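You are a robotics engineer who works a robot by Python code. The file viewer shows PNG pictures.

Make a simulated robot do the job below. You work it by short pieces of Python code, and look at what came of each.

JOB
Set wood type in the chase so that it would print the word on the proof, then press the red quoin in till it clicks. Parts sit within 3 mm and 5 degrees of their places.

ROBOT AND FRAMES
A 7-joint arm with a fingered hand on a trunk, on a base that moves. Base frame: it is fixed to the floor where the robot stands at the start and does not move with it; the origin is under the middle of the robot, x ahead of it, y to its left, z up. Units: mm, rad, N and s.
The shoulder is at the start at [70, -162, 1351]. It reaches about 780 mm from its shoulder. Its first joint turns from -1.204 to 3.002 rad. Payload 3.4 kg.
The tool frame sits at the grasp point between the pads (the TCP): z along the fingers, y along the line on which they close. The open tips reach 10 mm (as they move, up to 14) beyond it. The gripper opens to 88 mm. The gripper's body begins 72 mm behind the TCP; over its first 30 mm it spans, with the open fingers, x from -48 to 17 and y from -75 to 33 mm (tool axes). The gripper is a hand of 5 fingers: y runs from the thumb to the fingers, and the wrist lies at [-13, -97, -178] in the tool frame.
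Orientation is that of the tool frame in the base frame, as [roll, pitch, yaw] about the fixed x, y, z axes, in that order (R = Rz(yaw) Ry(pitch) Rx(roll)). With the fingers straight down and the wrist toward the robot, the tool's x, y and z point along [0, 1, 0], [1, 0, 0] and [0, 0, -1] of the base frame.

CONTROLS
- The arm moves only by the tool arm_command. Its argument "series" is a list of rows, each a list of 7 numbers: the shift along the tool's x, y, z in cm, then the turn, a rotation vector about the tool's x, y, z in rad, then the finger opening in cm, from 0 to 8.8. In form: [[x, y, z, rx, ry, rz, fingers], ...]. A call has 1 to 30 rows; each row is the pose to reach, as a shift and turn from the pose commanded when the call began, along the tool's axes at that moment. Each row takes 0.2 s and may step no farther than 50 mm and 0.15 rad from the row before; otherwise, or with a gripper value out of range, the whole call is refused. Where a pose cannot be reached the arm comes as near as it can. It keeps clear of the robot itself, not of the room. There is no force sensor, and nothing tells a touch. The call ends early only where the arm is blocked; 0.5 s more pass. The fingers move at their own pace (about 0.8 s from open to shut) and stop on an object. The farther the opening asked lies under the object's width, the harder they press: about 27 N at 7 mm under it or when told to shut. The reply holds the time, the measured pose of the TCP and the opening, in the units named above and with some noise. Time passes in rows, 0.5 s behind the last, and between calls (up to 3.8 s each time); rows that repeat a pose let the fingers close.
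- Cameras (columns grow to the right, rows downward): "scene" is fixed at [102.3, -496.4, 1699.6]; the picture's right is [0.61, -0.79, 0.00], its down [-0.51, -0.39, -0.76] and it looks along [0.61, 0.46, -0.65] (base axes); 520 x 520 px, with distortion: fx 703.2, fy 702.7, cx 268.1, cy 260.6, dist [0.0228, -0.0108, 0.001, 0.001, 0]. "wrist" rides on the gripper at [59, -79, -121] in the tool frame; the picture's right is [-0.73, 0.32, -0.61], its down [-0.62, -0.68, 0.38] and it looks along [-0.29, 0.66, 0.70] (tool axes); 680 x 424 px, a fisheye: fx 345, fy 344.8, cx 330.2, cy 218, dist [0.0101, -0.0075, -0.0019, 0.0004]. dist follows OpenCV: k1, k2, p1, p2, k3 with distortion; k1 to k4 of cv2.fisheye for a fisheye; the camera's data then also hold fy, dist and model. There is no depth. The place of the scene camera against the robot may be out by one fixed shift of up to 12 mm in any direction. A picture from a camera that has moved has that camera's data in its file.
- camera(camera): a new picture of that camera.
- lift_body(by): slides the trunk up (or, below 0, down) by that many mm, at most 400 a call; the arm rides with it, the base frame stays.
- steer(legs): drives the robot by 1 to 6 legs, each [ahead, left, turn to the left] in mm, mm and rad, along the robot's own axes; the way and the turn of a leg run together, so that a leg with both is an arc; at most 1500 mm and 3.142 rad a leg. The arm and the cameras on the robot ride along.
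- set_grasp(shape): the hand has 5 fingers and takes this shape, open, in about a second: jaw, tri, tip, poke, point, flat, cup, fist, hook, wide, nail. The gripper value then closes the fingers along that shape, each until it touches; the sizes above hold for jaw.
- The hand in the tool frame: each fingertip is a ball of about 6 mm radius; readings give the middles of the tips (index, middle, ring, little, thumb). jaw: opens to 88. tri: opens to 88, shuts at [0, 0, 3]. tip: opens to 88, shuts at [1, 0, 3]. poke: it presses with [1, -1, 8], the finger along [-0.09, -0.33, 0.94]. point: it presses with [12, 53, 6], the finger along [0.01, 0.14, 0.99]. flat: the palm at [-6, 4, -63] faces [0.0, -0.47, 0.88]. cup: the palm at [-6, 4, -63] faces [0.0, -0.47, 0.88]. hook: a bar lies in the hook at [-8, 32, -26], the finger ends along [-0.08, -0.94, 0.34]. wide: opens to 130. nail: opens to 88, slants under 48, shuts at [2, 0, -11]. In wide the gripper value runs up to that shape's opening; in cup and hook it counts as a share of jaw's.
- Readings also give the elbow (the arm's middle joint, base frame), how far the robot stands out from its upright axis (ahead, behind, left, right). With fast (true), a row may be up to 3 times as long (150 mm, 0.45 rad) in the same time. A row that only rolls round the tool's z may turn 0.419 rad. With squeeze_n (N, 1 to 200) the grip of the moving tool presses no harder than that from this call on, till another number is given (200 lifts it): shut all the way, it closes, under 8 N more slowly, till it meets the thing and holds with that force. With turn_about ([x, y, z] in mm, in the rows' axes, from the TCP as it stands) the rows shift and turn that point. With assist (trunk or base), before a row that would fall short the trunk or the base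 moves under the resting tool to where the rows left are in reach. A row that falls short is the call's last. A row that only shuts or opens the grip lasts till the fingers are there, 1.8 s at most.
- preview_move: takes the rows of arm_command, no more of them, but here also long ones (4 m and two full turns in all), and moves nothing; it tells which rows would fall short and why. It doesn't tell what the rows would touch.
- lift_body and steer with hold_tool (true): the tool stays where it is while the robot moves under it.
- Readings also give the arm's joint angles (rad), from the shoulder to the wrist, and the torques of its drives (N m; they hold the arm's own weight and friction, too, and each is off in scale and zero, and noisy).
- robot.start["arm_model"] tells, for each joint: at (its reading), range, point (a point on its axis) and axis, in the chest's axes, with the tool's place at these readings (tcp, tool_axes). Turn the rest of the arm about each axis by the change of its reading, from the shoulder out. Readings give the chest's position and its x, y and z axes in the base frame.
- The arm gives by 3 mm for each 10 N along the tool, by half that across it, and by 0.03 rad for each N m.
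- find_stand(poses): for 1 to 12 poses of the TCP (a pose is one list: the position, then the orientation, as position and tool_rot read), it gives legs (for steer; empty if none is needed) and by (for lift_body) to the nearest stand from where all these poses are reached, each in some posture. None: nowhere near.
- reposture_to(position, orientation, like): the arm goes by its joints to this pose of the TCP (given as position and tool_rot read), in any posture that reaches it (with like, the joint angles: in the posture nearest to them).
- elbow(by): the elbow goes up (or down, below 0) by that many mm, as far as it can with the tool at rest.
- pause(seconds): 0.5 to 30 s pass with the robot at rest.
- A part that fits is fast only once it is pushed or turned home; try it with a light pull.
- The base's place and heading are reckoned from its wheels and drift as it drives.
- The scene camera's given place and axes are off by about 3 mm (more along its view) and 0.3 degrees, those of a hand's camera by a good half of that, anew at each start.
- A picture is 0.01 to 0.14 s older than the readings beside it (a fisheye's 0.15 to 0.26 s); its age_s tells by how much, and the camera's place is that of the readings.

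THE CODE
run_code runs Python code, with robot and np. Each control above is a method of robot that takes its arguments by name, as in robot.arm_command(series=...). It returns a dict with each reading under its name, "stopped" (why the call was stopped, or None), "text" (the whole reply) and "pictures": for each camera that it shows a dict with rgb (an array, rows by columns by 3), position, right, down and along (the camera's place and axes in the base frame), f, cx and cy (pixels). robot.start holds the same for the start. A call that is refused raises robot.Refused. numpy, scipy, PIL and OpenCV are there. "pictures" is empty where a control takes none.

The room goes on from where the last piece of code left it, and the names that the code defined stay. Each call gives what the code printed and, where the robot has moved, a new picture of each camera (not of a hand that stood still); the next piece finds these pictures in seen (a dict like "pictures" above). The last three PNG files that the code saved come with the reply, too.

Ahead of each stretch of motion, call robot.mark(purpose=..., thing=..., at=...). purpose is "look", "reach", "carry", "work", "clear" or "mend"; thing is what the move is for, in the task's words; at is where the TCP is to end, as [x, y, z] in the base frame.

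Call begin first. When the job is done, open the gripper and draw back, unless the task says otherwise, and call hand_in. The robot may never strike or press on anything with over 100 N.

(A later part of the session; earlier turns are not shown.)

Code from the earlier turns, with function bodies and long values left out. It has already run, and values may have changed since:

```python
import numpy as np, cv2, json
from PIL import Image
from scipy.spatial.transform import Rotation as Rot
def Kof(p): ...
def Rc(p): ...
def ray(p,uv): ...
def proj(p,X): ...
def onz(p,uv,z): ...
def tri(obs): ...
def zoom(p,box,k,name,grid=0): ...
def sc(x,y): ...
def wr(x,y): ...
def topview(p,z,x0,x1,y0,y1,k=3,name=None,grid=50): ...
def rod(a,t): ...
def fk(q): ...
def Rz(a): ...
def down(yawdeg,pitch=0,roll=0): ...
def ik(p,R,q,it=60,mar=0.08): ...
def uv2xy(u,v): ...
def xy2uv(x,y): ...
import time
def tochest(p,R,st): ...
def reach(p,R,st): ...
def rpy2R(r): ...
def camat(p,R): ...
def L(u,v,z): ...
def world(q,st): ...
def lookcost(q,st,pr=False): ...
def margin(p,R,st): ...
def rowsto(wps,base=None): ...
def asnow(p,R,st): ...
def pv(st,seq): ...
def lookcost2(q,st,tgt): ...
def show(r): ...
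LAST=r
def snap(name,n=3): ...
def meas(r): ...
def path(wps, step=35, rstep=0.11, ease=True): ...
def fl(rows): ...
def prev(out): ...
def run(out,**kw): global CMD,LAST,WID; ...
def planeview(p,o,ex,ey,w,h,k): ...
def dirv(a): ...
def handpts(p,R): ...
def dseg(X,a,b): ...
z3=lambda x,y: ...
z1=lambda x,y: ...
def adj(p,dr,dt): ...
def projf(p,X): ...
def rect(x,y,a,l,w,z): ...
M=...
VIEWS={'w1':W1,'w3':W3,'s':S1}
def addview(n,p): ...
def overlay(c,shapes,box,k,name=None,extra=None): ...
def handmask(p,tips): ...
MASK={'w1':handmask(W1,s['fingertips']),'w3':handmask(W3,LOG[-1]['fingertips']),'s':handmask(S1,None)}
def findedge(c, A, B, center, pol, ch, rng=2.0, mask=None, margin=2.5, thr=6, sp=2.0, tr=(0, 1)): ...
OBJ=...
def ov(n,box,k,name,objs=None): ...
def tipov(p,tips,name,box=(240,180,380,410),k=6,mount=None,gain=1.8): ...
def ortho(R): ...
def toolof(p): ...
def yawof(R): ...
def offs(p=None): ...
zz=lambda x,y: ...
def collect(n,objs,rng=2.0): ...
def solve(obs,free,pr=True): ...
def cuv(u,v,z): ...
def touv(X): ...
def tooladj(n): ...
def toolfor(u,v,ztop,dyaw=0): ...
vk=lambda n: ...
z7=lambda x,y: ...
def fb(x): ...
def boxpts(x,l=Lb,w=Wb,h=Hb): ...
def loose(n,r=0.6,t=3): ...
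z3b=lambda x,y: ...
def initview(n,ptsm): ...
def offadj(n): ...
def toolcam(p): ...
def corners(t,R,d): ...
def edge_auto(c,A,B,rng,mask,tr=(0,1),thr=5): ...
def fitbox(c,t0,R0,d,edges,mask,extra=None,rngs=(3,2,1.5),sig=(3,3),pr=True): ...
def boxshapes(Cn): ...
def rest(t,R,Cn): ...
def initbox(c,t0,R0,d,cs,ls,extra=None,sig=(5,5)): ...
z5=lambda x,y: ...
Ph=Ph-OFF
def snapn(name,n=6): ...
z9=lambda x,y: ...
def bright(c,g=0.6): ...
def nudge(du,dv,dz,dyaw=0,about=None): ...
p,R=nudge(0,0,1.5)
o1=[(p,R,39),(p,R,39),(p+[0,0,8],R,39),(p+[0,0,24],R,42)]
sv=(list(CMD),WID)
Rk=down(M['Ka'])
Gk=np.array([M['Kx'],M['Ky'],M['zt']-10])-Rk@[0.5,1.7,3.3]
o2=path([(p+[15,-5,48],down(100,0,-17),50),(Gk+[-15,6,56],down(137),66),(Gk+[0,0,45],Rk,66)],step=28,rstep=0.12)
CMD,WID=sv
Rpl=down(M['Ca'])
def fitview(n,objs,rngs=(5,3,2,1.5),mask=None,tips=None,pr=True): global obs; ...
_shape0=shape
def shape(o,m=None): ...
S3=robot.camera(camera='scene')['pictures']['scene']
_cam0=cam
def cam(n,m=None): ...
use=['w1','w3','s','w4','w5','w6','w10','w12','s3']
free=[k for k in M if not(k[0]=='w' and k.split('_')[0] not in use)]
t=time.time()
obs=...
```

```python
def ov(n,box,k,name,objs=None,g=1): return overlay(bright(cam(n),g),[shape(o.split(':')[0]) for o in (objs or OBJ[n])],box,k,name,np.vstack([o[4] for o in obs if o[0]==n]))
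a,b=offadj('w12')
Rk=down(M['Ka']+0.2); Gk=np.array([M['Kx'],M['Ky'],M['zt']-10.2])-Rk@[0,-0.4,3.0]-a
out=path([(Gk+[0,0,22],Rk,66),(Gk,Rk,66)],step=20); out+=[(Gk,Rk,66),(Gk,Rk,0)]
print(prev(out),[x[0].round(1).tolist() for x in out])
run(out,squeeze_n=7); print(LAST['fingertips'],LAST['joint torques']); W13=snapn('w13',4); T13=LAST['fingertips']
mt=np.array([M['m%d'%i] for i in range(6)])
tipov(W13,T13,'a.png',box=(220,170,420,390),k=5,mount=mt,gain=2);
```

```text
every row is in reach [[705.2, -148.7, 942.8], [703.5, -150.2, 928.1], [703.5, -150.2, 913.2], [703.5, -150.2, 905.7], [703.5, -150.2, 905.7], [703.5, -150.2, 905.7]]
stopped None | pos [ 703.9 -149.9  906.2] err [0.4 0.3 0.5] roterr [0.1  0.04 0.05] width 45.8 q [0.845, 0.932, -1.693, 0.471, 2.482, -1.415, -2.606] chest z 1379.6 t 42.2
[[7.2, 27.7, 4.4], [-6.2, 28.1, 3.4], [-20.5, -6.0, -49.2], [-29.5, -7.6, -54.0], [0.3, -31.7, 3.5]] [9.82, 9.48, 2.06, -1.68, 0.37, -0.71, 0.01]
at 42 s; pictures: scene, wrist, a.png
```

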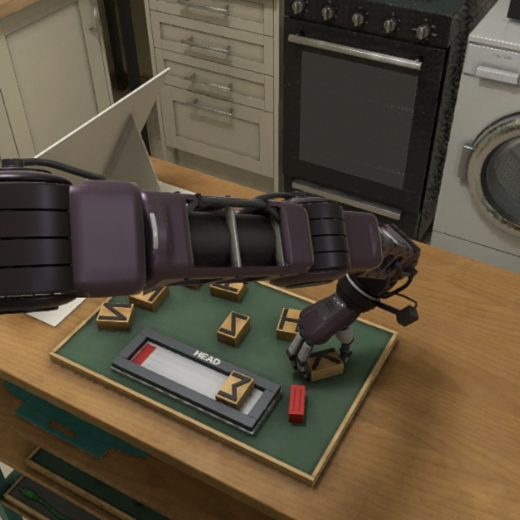

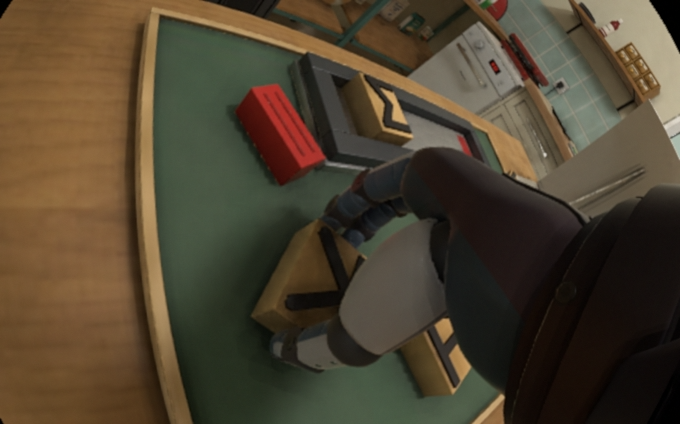

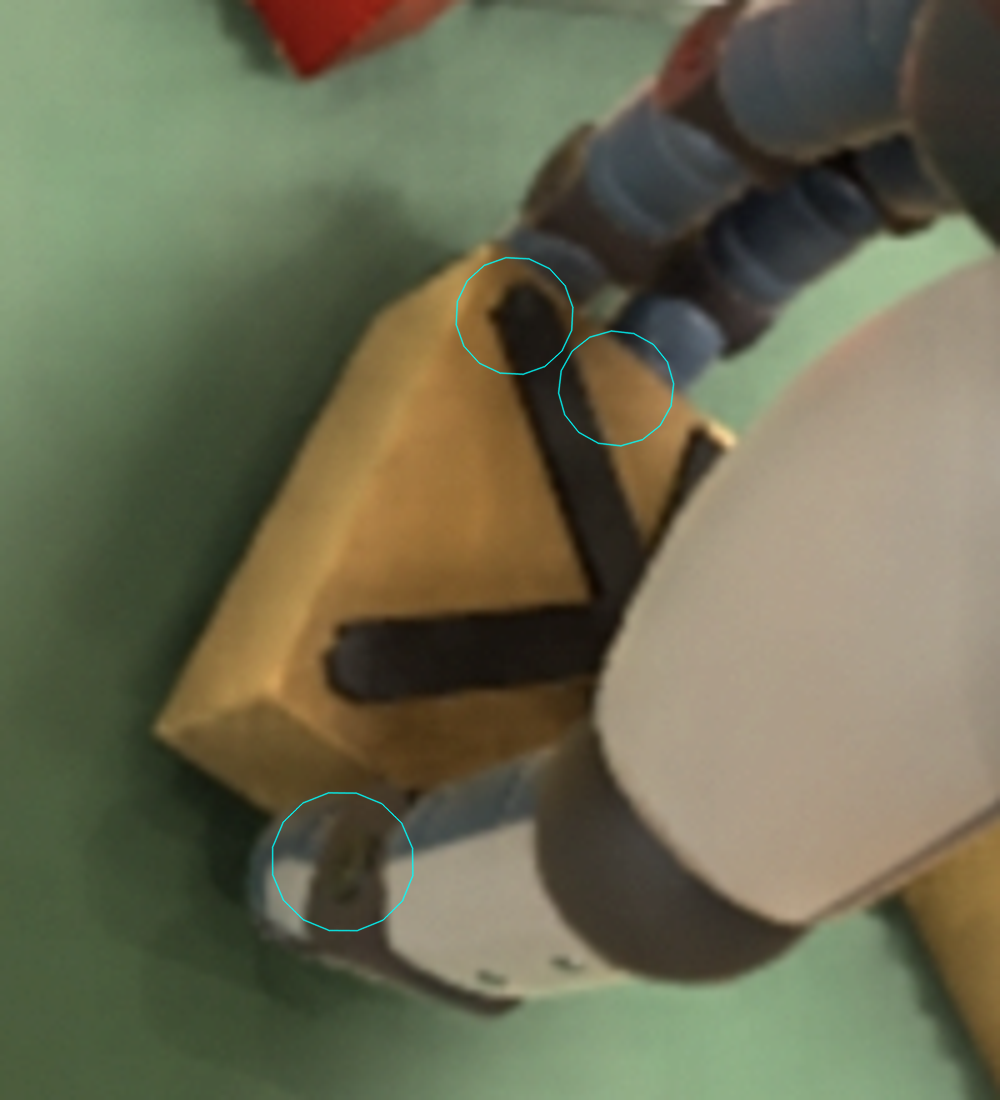

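```python
hm2=np.zeros((424,680),np.uint8); cv2.fillPoly(hm2,[np.array([(268,329),(336,315),(338,285),(366,252),(366,232),(420,215),(420,140),(680,140),(680,424),(480,424),(420,350),(325,378),(268,360)])],1)
def staticmask(tips): 
    m=hm2.copy(); cv2.fillPoly(m,[np.array([(246,318),(292,228),(322,205),(345,178),(420,140),(420,230),(370,270),(280,340)])],1); return m
SM=staticmask(None)
for i in range(6): M['w13_%d'%i]=M['w12_%d'%i]
a,b=fitview('w13',['Q','Qb','H3','H3b','Co:01','T','cS'],mask=SM)
edH=[(2,3,(0,1)),(6,7),(3,7),(3,0),(7,4),(0,4),(0,1)]
def flat(z): return lambda t,R,Cn:(Cn[:4,2]-z)/0.3
DK=(M['L']-0.1,M['Kw'],M['zt']-M['zb'])
c=bright(cam('w13'))
z5=lambda x,y:np.array([220+x/5-.5,170+y/5-.5])
t0,R0=initbox(c,np.array([M['Kx'],M['Ky'],M['zt']]),Rz(np.radians(M['Ka'])),DK,[(0,z5(488,243)),(3,z5(272,692)),(7,z5(155,732)),(4,z5(378,318))],[(0,1,z5(735,440))],flat(M['zt']))
t0,R0,U=fitbox(c,t0,R0,DK,edH,hm2,flat(M['zt']),rngs=(1.5,1.2))
print(t0.round(1),Rot.from_matrix(R0).as_euler('xyz',degrees=True).round(1))
P,R=tooladj('w13'); HB,HR=R.T@(t0-P),R.T@R0; print(HB.round(2),'tips',((np.array(T13)[[0,1,4]]-HB)@HR).round(1))
a_=overlay(c,boxshapes(corners(t0,R0,DK)),(230,190,380,370),5,None,U)
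robot.mark(purpose='carry',thing='type K',at=cuv(0,-54,915).round().tolist())
p0=CMD[0].copy(); run([(p0+[0,0,d],CMD[1],0) for d in (3,9,15)]); print(LAST['fingertips'])
W14=snapn('w14',4)
t1,R1,U=fitbox(bright(toolcam(W14)),HB,HR,DK,edH,hm2,sig=(1,2),rngs=(3,1.5,1.2))
b_=overlay(bright(toolcam(W14)),boxshapes(corners(HB,HR,DK)),(230,190,380,370),5,None,U)
Image.fromarray(np.hstack([a_,b_])).save('a.png')
```

```text
cost 10.2 w13_0 -0.07±0.08; w13_1 0.06±0.05; w13_2 -0.11±0.03; w13_3 -0.63±0.20; w13_4 0.56±0.26; w13_5 0.55±0.18
offset [-0.3   2.2  -0.53] [ 0.13 -0.09 -0.09]
init [ 1.82 -1.35 -0.08  0.04 -0.34  0.45] [ 1.2 -0.8 -0.5  0.1  0.1  0.5 -0.5 -0.  -0.  -0.4 -0.2  0.2 -0.1]
box cost 12.2 dx [ 0.32 -0.21  0.09 -0.04  0.73  0.07] sd [0.07 0.1  0.14 0.23 0.21 0.13] [(2, 3, 11), (6, 7, 10), (3, 7, 12), (3, 0, 22), (7, 4, 47), (0, 4, 14), (0, 1, 27)]
[ 705.8 -149.   913.2] [  0.2  -0.3 144.9]
[-0.76 -2.66 -8.  ] tips [[ 30.3   7.7 -12.6]
 [ 30.7  -5.7 -11.5]
 [-29.1   1.2 -11.3]]
stopped None | pos [ 703.  -148.6  920.4] err [-0.5  1.6 -0.3] roterr [ 0.03 -0.06  0.05] width 45.0 q [0.885, 1.019, -1.696, 0.642, 2.447, -1.368, -2.534] chest z 1379.6 t 43.3
[[8.3, 26.5, 4.1], [-6.2, 28.1, 3.4], [-21.0, -5.0, -53.3], [-30.5, -5.2, -57.5], [0.1, -32.0, 2.0]]
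box cost 9.0 dx [-0.15  0.38 -0.22 -0.3   0.61 -0.34] sd [0.12 0.18 0.32 0.24 0.3  0.15] [(2, 3, 11), (6, 7, 10), (3, 7, 9), (3, 0, 46), (7, 4, 47), (0, 4, 13), (0, 1, 22)]
at 43 s; pictures: scene, wrist, a.png
```

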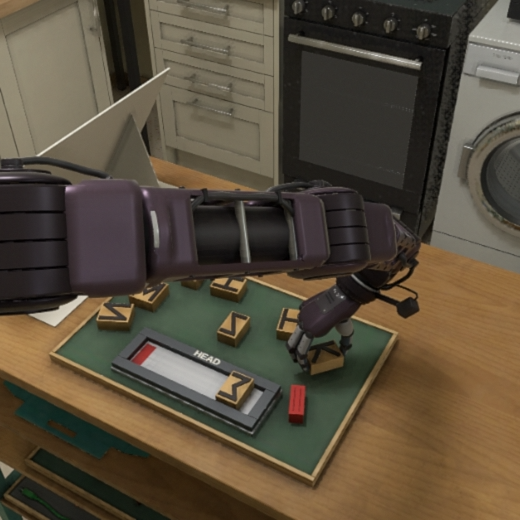

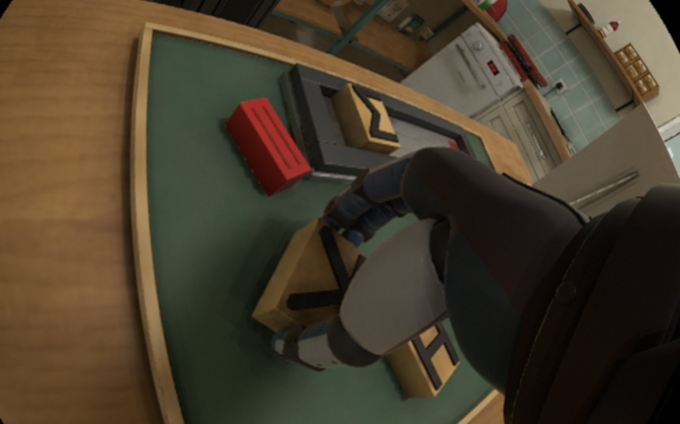

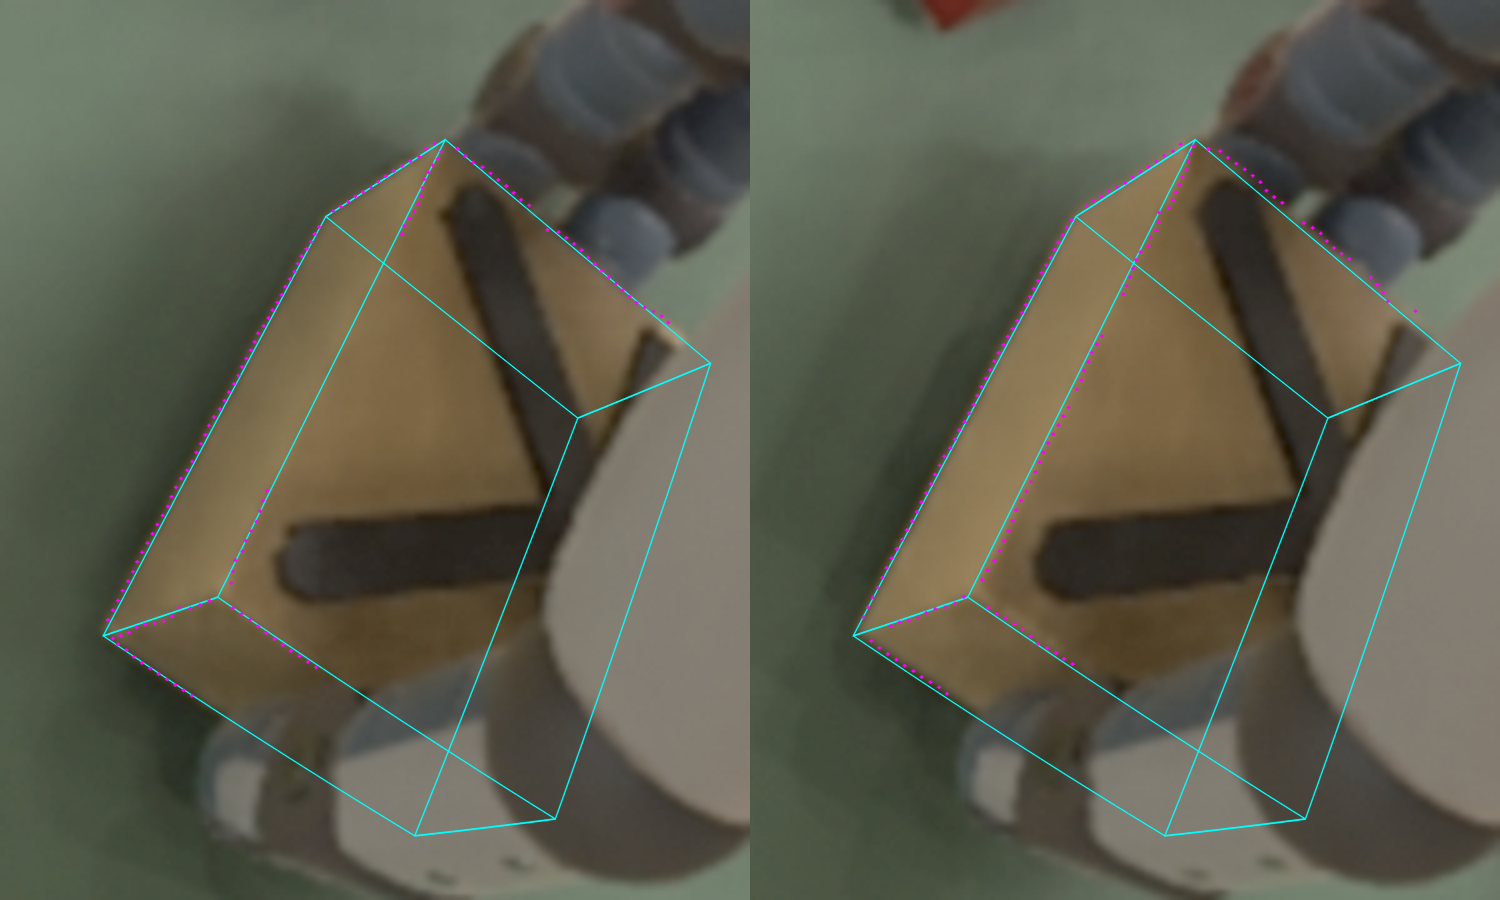

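```python
HB=(HB+t1)/2; HR=R1
P5,R5=tooladj('w5'); OFF5=P5-np.array([585.2,-94.9,932.6]); print(OFF5.round(2),Ph.round(1))
ud=dirv(M['Ca']); vd=dirv(M['Ca']+90)
vK=M['cSv']+M['Sw']/2+M['Kw']/2+6
Ph,Rh=toolfor(0,vK,M['zc']+3.5+DK[2]); Ph=Ph-OFF5
print(Ph.round(1),np.degrees(Rot.from_matrix(down(yawof(Rh)).T@Rh).as_rotvec()).round(1),yawof(Rh))
p0=CMD[0].copy()
out=path([(np.r_[p0[:2]+[-3,3],944],down(138),0),(np.r_[(p0*.5+Ph*.5)[:2]+[8,8],952],down(75),0),(np.r_[Ph[:2]+[1,5],944],down(13),0),(Ph+[0,0,8],Rh,0),(Ph,Rh,0)],step=12,rstep=0.125)
print(len(out),prev(out),[x[0].round().tolist()+[round(yawof(x[1]))] for x in out],[round(corners(p+R@HB,R@HR,DK)[:,2].min()) for p,R,w in out])
```

```text
[-1.51  0.4   0.79] [585.1 -79.  927.3]
[582.1 -38.5 926.2] [ 0.6 -1.  -0. ] 6.099508824481172
23 would fall short: row 18, 19, 20, 21, 22, 23 (row 18: joint 3, 5 at its end (1 is at the shoulder); short by 10.0 mm and 0.122 rad; another posture of the arm reaches the last pose; with assist the robot looks for a place from which the rows are in reach) [[703.0, -150.0, 928.0, 143], [702.0, -148.0, 941.0, 140], [699.0, -146.0, 945.0, 135], [696.0, -142.0, 947.0, 128], [692.0, -137.0, 948.0, 121], [687.0, -130.0, 949.0, 114], [681.0, -123.0, 950.0, 108], [675.0, -115.0, 951.0, 101], [669.0, -107.0, 951.0, 94], [662.0, -99.0, 952.0, 87], [656.0, -91.0, 952.0, 80], [649.0, -85.0, 952.0, 73], [642.0, -78.0, 952.0, 66], [633.0, -70.0, 952.0, 60], [623.0, -62.0, 951.0, 53], [614.0, -55.0, 951.0, 46], [605.0, -48.0, 950.0, 39], [597.0, -42.0, 949.0, 32], [590.0, -37.0, 947.0, 25], [585.0, -34.0, 946.0, 18], [583.0, -34.0, 943.0, 12], [582.0, -39.0, 932.0, 6], [582.0, -39.0, 926.0, 6]] [914, 927, 932, 933, 935, 936, 937, 938, 938, 938, 939, 939, 939, 938, 938, 937, 936, 935, 934, 932, 930,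 919, 914]
at 43 s; pictures: scene, wrist
```

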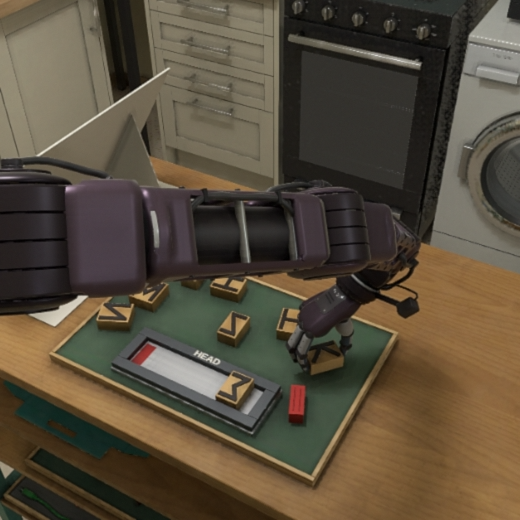

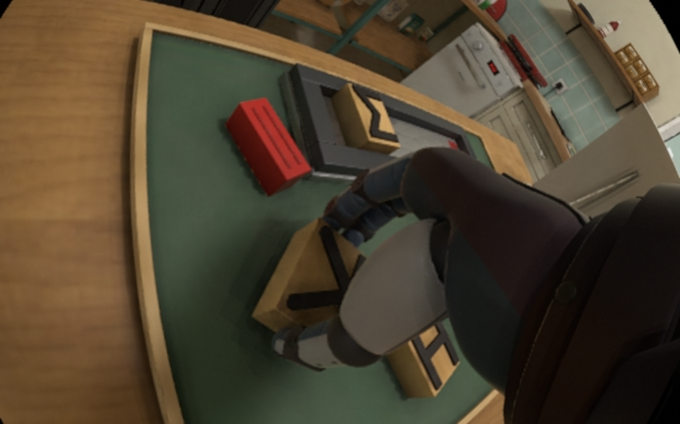

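```python
cands={}
for nm,(dx,dy,zm,ym) in {'a':(25,10,960,70),'b':(40,0,960,60),'c':(45,-15,965,50),'d':(8,8,975,75),'e':(50,20,970,60),'f':(0,30,960,80)}.items():
    out=path([(np.r_[p0[:2]+[-1,3],944],down(138),0),(np.r_[(p0*.5+Ph*.5)[:2]+[dx,dy],zm],down(ym),0),(np.r_[Ph[:2]+[3,4],944],down(11),0),(Ph+[0,0,8],Rh,0),(Ph,Rh,0)],step=17,rstep=0.125)
    cands[nm]=out; print(nm,len(out),prev(out)[:110])
```

```text
a 22 would fall short: row 16, 17, 18, 19, 20, 21, 22 (row 16: joint 3, 5 at its end (1 is at the shoulder); short 
b 22 would fall short: row 16, 17, 18, 19, 20, 21, 22 (row 16: joint 3, 5 at its end (1 is at the shoulder); short 
c 24 would fall short: row 14, 15, 16, 17, 18, 19, 20, 21, 22, 23, 24 (row 14: joint 3 at its end (1 is at the shou
d 22 every row is in reach
e 22 every row is in reach
f 22 every row is in reach
at 43 s; pictures: scene, wrist
```

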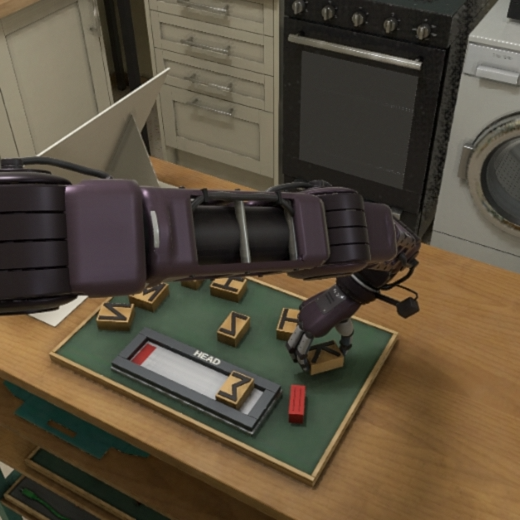

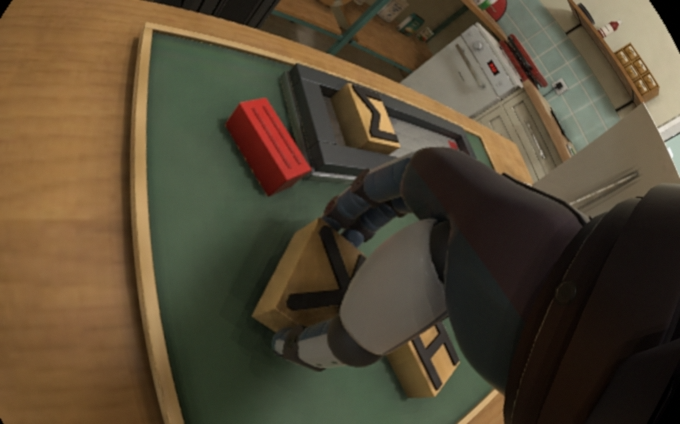

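```python
out=path([(np.r_[p0[:2]+[-1,3],944],down(138),0),(np.r_[(p0*.5+Ph*.5)[:2]+[10,35],975],down(78),0),(np.r_[Ph[:2]+[3,4],946],down(11),0),(Ph+[0,0,9],Rh,0),(Ph,Rh,0)],step=15,rstep=0.125)
print(len(out),prev(out))
def inhand(n,d,edges,mask,sig=(0.5,1),rngs=(2.5,1.5,1.2)):
    t1,R1,U=fitbox(bright(toolcam(VIEWS[n])),HB,HR,d,edges,mask,sig=sig,rngs=rngs)
    P,R=tooladj(n); Cn=corners(P+R@t1,R@R1,d); uv=touv(Cn); print('bottom corners (u,v,z)',uv[4:].round(1).tolist())
    ce=uv[4:].mean(0); yaw=np.degrees(np.arctan2(*(uv[4]-uv[7]+uv[5]-uv[6])[[1,0]])); print('bottom centre',ce.round(2),'yaw',yaw.round(2))
    Cn0=touv(corners(P+R@HB,R@HR,d)); print('without slip',Cn0[4:].mean(0).round(2))
    return Cn,U,ce,yaw
if prev(out).startswith('every'):
    run(out); print(LAST['fingertips'],LAST['joint torques']); W15=snapn('w15',4)
    for i in range(6): M['w15_%d'%i]=M['w5_%d'%i]
    a,b=fitview('w15',['Z','Zb','H3','H3b','H2','H2b','M','Mb','Ci:023','Co:23','Cf:03','T'],mask=SM)
    Cn,U,ce,yw=inhand('w15',DK,edH,hm2)
    overlay(bright(cam('w15')),boxshapes(Cn)+[shape(o) for o in('Ci','Co','Cf','T','Z','H3','cS')],(0,0,440,424),3,'a.png',np.vstack([o[4] for o in obs]+[U]));
```

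```text
22 every row is in reach
stopped None | pos [582.4 -37.  925.7] err [ 0.3  1.5 -0.5] roterr [ 0.12  0.11 -0.03] width 46.2 q [0.546, 1.161, -1.548, 2.128, 0.023, -1.323, 2.044] chest z 1376.8 t 49.1
[[7.5, 26.9, 3.2], [-6.9, 26.5, 3.1], [-20.7, -4.0, -54.6], [-30.6, -4.0, -58.8], [-0.7, -30.5, 2.9]] [6.61, 9.39, 3.66, 2.32, -0.42, -0.26, -0.04]
cost 28.2 w15_0 -0.11±0.04; w15_1 0.03±0.06; w15_2 -0.10±0.04; w15_3 -0.83±0.26; w15_4 2.09±0.17; w15_5 -1.23±0.11
offset [-2.05  0.73  0.28] [-0.06  0.23  0.01]
box cost 10.9 dx [-0.05  0.19 -0.09  1.24 -0.56 -0.45] sd [0.11 0.16 0.28 0.23 0.28 0.15] [(2, 3, 11), (6, 7, 9), (3, 7, 12), (3, 0, 50), (7, 4, 41), (0, 4, 9), (0, 1, 25)]
bottom corners (u,v,z) [[24.4, -10.2, 913.1], [24.7, -46.3, 913.4], [-26.0, -46.7, 914.8], [-26.3, -10.6, 914.4]]
bottom centre [-8.2000e-01 -2.8460e+01  9.1393e+02] yaw 0.44
without slip [-5.6000e-01 -2.8220e+01  9.1384e+02]
at 49 s; pictures: scene, wrist, a.png
```

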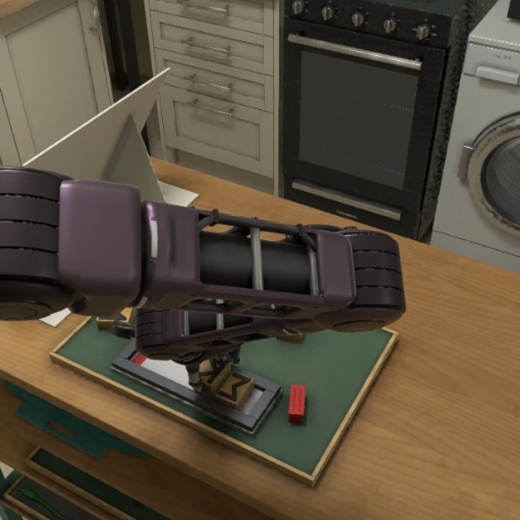

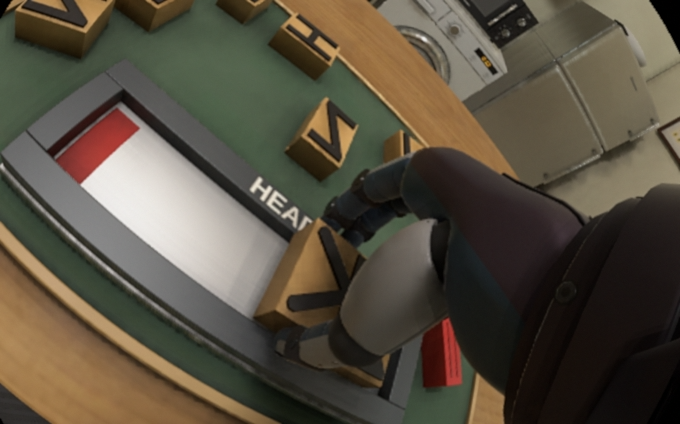

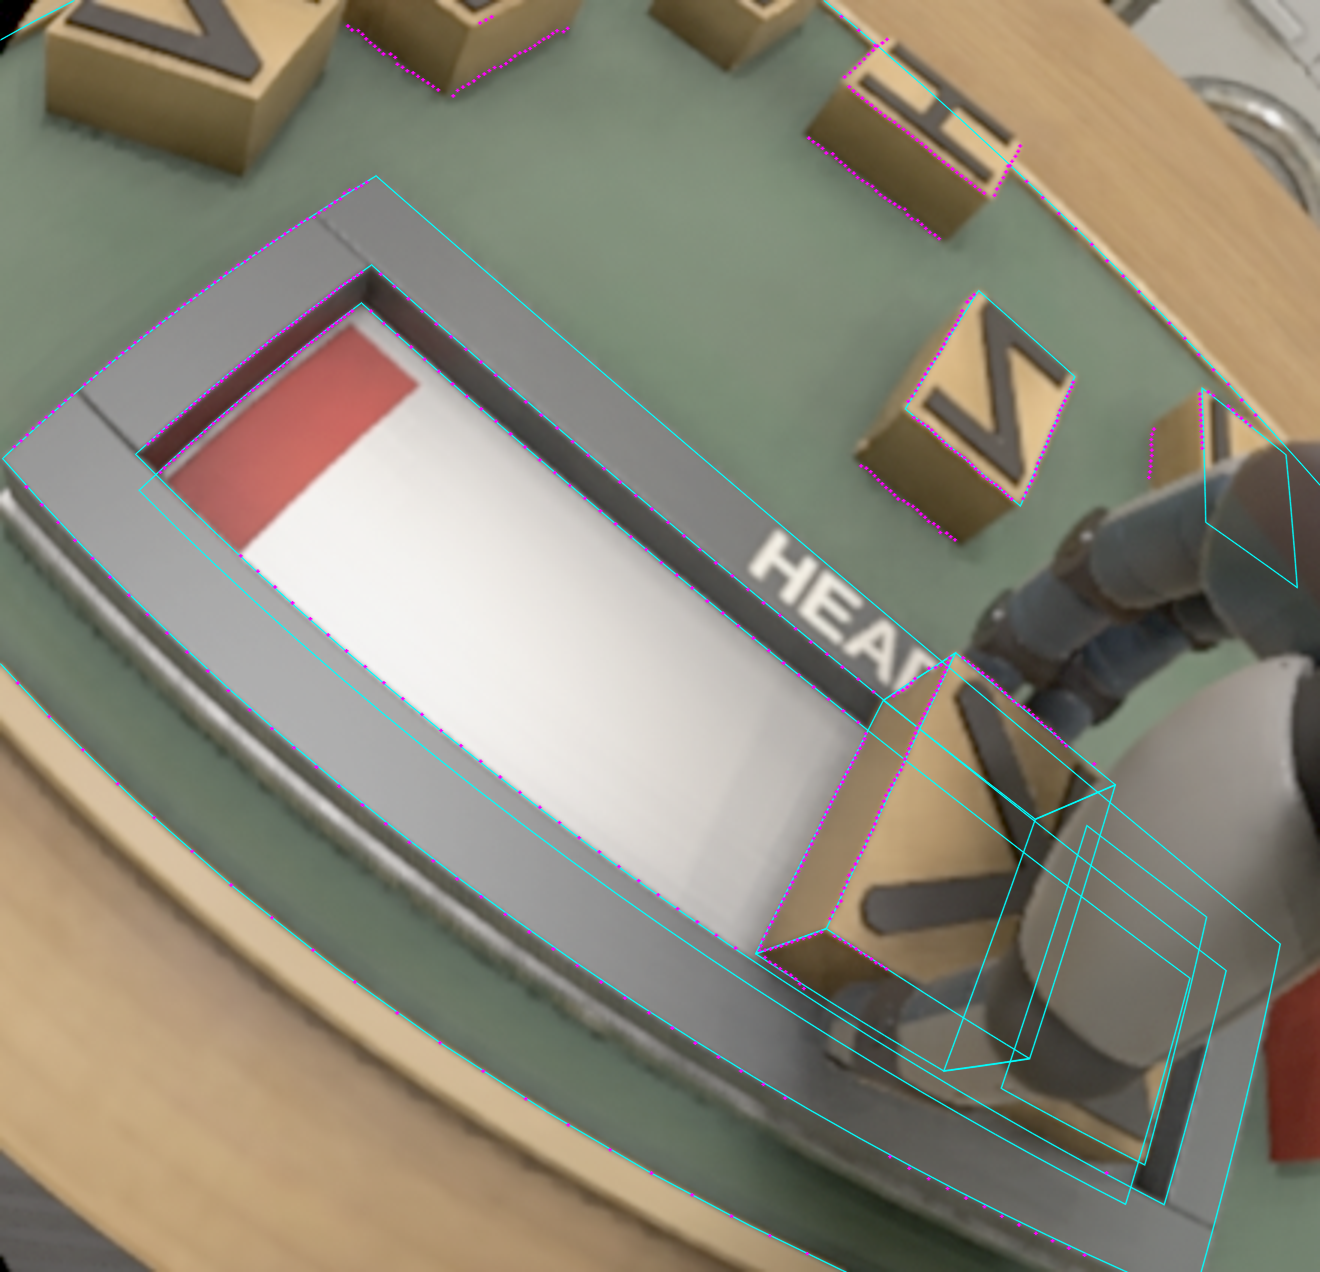

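```python
out=[(*nudge(0.75,0,-1.5,-0.35),0),(*nudge(0.75,0,-4.5,-0.35),0),(*nudge(0.75,-1,-7,-0.35),0)]+[(*nudge(0.75,dv,-7,-0.35),0) for dv in (-6,-13,-20,-24,-26)]
print(prev(out)); print(LAST['joint torques'])
run(out); print(LAST['fingertips'],LAST['joint torques']); W16=snapn('w16',4)
for i in range(6): M['w16_%d'%i]=M['w15_%d'%i]
a,b=fitview('w16',['Z','Zb','H3','H3b','H2','H2b','M','Mb','Ci:023','Co:23','Cf:03','T'],mask=SM)
Cn,U,ce,yw=inhand('w16',DK,[e for e in edH if e!=(6,7)],hm2)
M['cSv']=-M['Li']/2+M['Sw']/2
overlay(bright(cam('w16')),boxshapes(Cn)+[shape(o) for o in('Ci','Co','Cf','cS')],(180,150,440,424),5,'a.png');
```

```text
every row is in reach
[6.61, 9.39, 3.66, 2.32, -0.42, -0.26, -0.04]
stopped None | pos [586.  -61.1 920.7] err [0.1 3.1 1.5] roterr [ 0.08 -0.06  0.1 ] width 46.8 q [0.504, 1.216, -1.553, 2.114, -0.019, -1.255, 2.079] chest z 1376.7 t 51.0
[[7.5, 26.9, 3.2], [-6.9, 26.5, 3.1], [-20.7, -4.0, -54.6], [-30.6, -4.0, -58.8], [0.0, -32.5, 2.7]] [3.31, 10.78, 1.82, 1.54, 0.21, -0.45, -0.06]
cost 26.2 w16_0 -0.07±0.04; w16_1 -0.11±0.06; w16_2 -0.03±0.03; w16_3 0.43±0.27; w16_4 0.08±0.15; w16_5 -1.26±0.08
offset [-0.98  2.62  1.92] [0.08 0.13 0.02]
box cost 13.2 dx [-0.11 -0.13  0.28 -1.72  0.48 -0.12] sd [0.14 0.25 0.37 0.54 0.29 0.18] [(3, 7, 11), (3, 0, 52), (7, 4, 42), (0, 4, 12), (0, 1, 5)]
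bottom corners (u,v,z) [[27.4, -34.4, 909.1], [27.3, -70.5, 908.7], [-23.4, -70.3, 907.3], [-23.3, -34.3, 907.7]]
bottom centre [  1.99 -52.38 908.2 ] yaw -0.2
without slip [  1.51 -52.43 908.47]
at 51 s; pictures: scene, wrist, a.png
```

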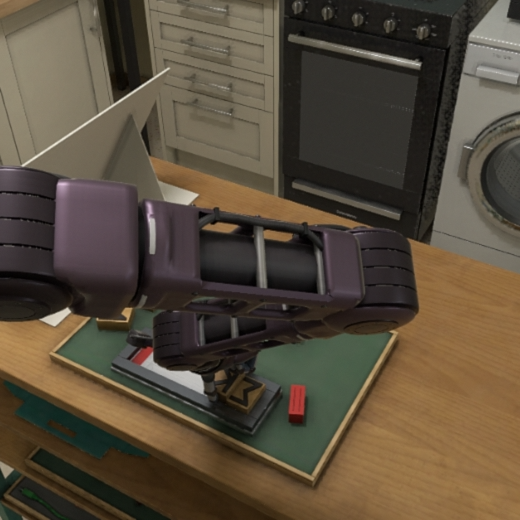

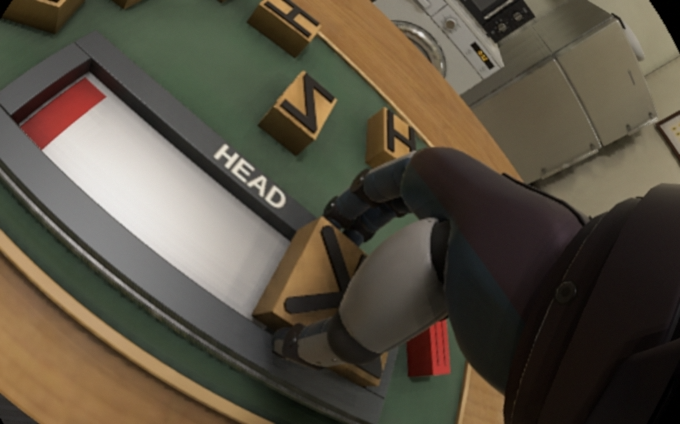

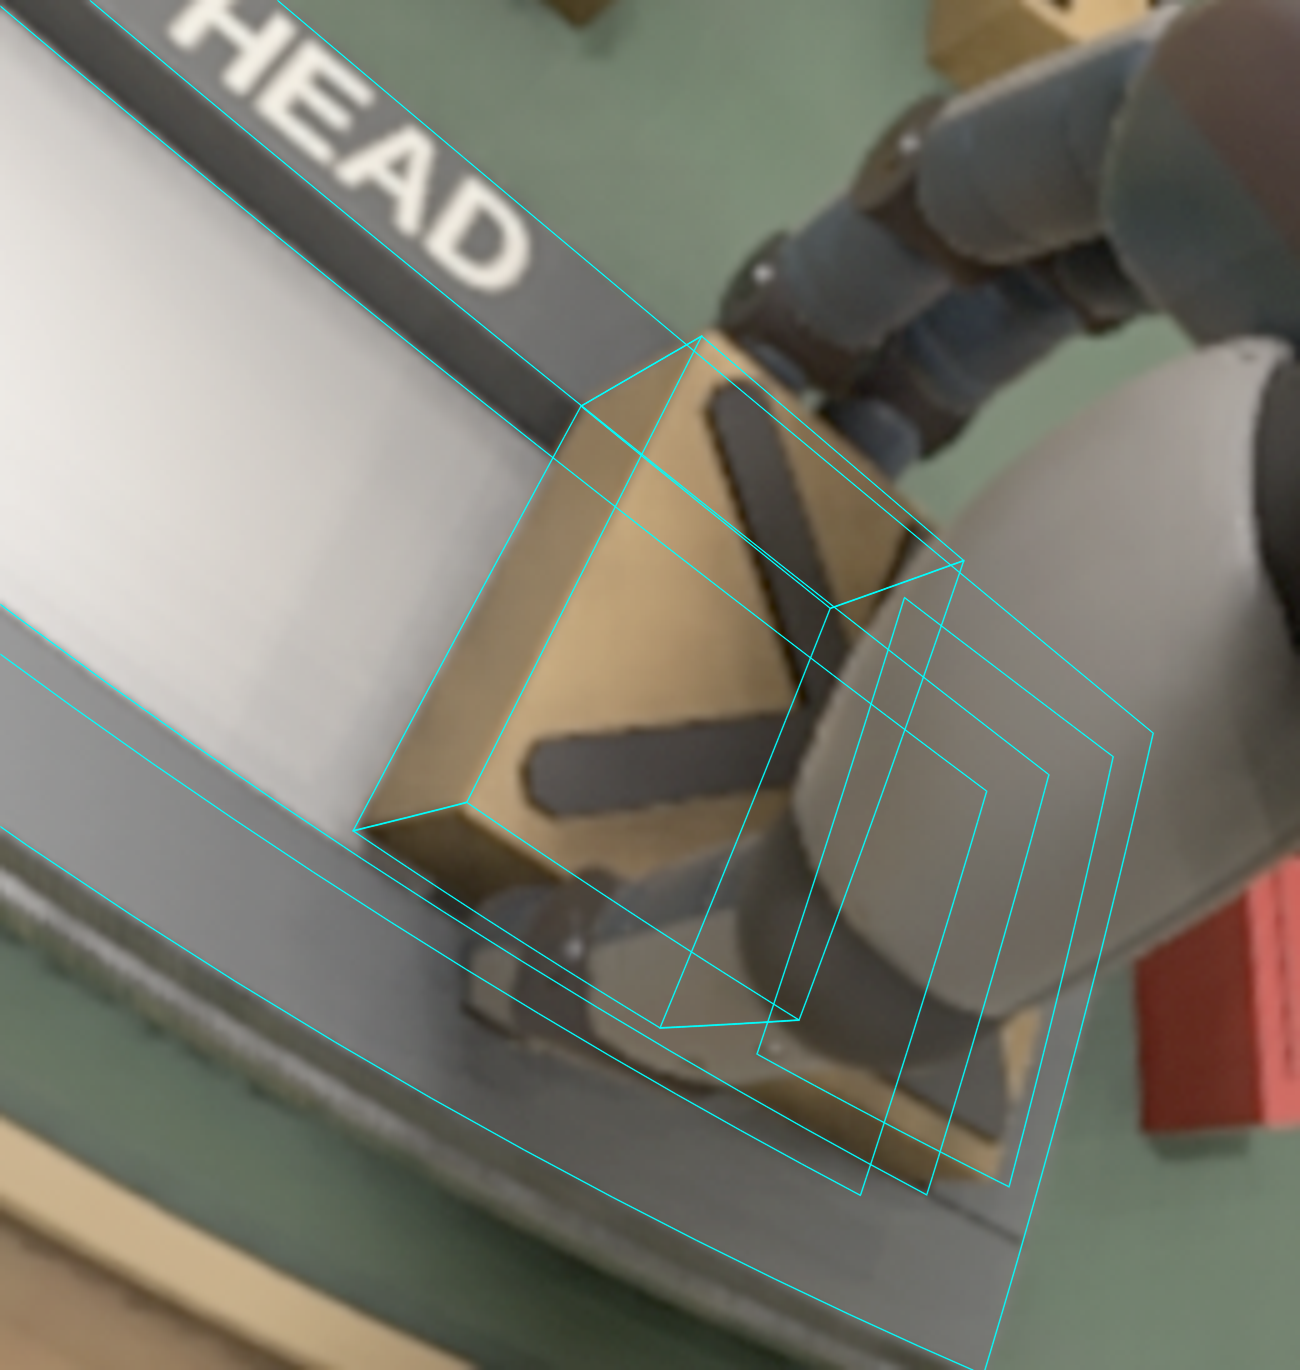

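```python
run([(*nudge(-1.7,-0.6,0.5),0),(*nudge(-1.7,-0.8,-0.3),0)]); print(LAST['fingertips'],LAST['joint torques']); W17=snapn('w17',4)
for i in range(6): M['w17_%d'%i]=M['w16_%d'%i]
a,b=fitview('w17',['Z','Zb','H3','H3b','H2','H2b','M','Mb','Ci:023','Co:23','Cf:03','T'],mask=SM)
edP=[(2,3),(3,7),(3,0),(7,4),(0,4),(0,1)]
Cn,U,ce,yw=inhand('w17',DK,edP,hm2,rngs=(3.5,2,1.2))
a_=overlay(bright(cam('w17')),boxshapes(Cn)+[shape(o) for o in('Ci','Co','Cf','cS')],(220,190,410,400),4,None);b_=overlay(bright(cam('w17')),[],(220,190,410,400),4,None)
Image.fromarray(np.hstack([a_,b_])).save('a.png')
```

```text
stopped None | pos [585.7 -61.3 920.5] err [1.4 3.9 1.6] roterr [ 0.08 -0.06  0.1 ] width 46.8 q [0.503, 1.216, -1.553, 2.114, -0.023, -1.255, 2.08] chest z 1376.8 t 51.6
[[7.5, 26.9, 3.2], [-6.9, 26.5, 3.1], [-20.7, -4.0, -54.6], [-30.6, -4.0, -58.8], [0.0, -32.5, 2.7]] [2.48, 9.53, 1.23, 0.84, 0.56, -0.46, -0.1]
cost 25.0 w17_0 -0.11±0.04; w17_1 -0.13±0.06; w17_2 -0.06±0.03; w17_3 0.98±0.27; w17_4 0.34±0.15; w17_5 -1.21±0.08
offset [0.42 2.79 2.23] [0.08 0.14 0.05]
box cost 17.7 dx [ 0.16 -0.5  -0.67 -4.22  0.32 -0.41] sd [0.14 0.22 0.35 0.33 0.28 0.17] [(2, 3, 10), (3, 7, 10), (3, 0, 53), (7, 4, 42), (0, 4, 13), (0, 1, 23)]
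bottom corners (u,v,z) [[27.5, -34.9, 911.1], [27.6, -70.9, 910.9], [-23.0, -71.0, 907.3], [-23.1, -35.0, 907.5]]
bottom centre [  2.26 -52.95 909.21] yaw 0.16
without slip [  1.22 -53.23 908.48]
at 52 s; pictures: scene, wrist, a.png
```

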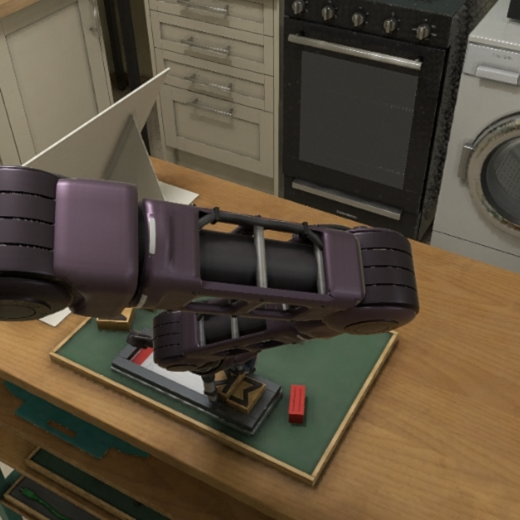

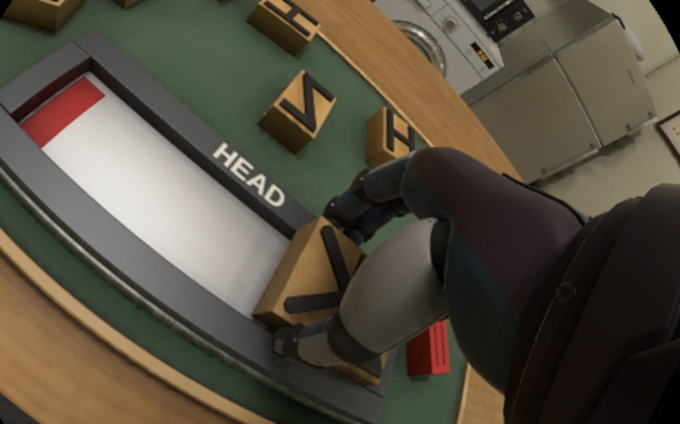

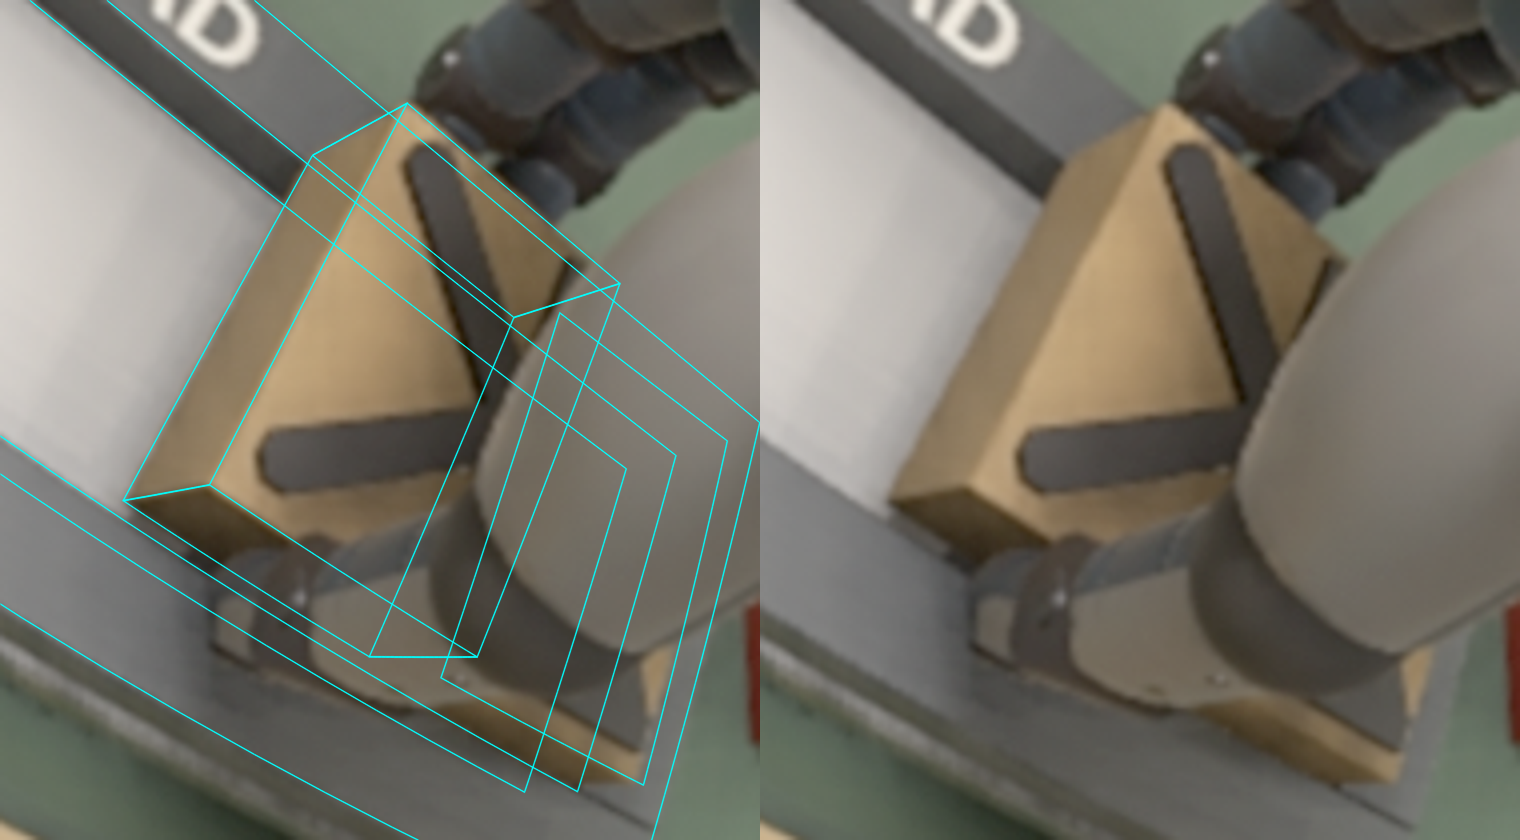

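```python
robot.mark(purpose='mend',thing='type K',at=CMD[0].round().tolist())
Rx=lambda d:rod([1,0,0],np.radians(d))
p,R=nudge(0.3,0.8,4.6)
o=[(p,R@Rx(1.5),0),(p,R@Rx(3.7),0)]; print(prev(o))
run(o); print(LAST['fingertips'],LAST['joint torques']); W18=snapn('w18',4)
for i in range(6): M['w18_%d'%i]=M['w17_%d'%i]
a,b=fitview('w18',['Z','Zb','H3','H3b','H2','H2b','M','Mb','Ci:023','Co:23','Cf:03','T'],mask=SM)
P,R=tooladj('w17'); Cc=Cn; HRn=np.array([Cc[0]-Cc[3],Cc[0]-Cc[1],Cc[0]-Cc[4]]).T; HRn/=np.linalg.norm(HRn,axis=0); HB,HR=R.T@(Cc[:4].mean(0)-P),R.T@HRn
Cn,U,ce,yw=inhand('w18',DK,edH,hm2,rngs=(2.5,2,1.2))
a_=overlay(bright(cam('w18')),boxshapes(Cn)+[shape(o) for o in('Ci','Co','Cf','cS')],(220,190,410,400),4,None);b_=overlay(bright(cam('w18')),[],(220,190,410,400),4,None)
Image.fromarray(np.hstack([a_,b_])).save('a.png')
```

```text
every row is in reach
stopped None | pos [584.7 -62.1 924.6] err [0.2 2.3 1.1] roterr [ 0.15 -0.2   0.21] width 46.6 q [0.527, 1.239, -1.541, 2.121, 0.072, -1.208, 2.028] chest z 1376.7 t 52.4
[[7.5, 26.9, 3.2], [-6.7, 27.3, 2.8], [-20.7, -4.0, -54.6], [-30.6, -4.0, -58.8], [0.3, -31.3, 2.1]] [5.35, 11.37, 3.23, 1.55, -0.17, -0.59, -0.1]
cost 23.9 w18_0 0.80±0.04; w18_1 0.83±0.06; w18_2 0.28±0.03; w18_3 -1.66±0.30; w18_4 3.38±0.16; w18_5 0.35±0.08
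offset [-0.63  1.36  0.2 ] [ 0.15 -1.29  0.24]
box cost 8.2 dx [ 0.07  0.1  -0.27  1.    1.38  0.23] sd [0.1  0.15 0.26 0.23 0.28 0.16] [(2, 3, 11), (6, 7, 12), (3, 7, 11), (3, 0, 53), (7, 4, 42), (0, 4, 13), (0, 1, 23)]
bottom corners (u,v,z) [[26.0, -34.9, 913.0], [26.0, -70.9, 911.9], [-24.7, -70.9, 911.2], [-24.7, -34.9, 912.3]]
bottom centre [ 6.4000e-01 -5.2890e+01  9.1211e+02] yaw -0.06
without slip [ 8.8000e-01 -5.3470e+01  9.1185e+02]
at 52 s; pictures: scene, wrist, a.png
```

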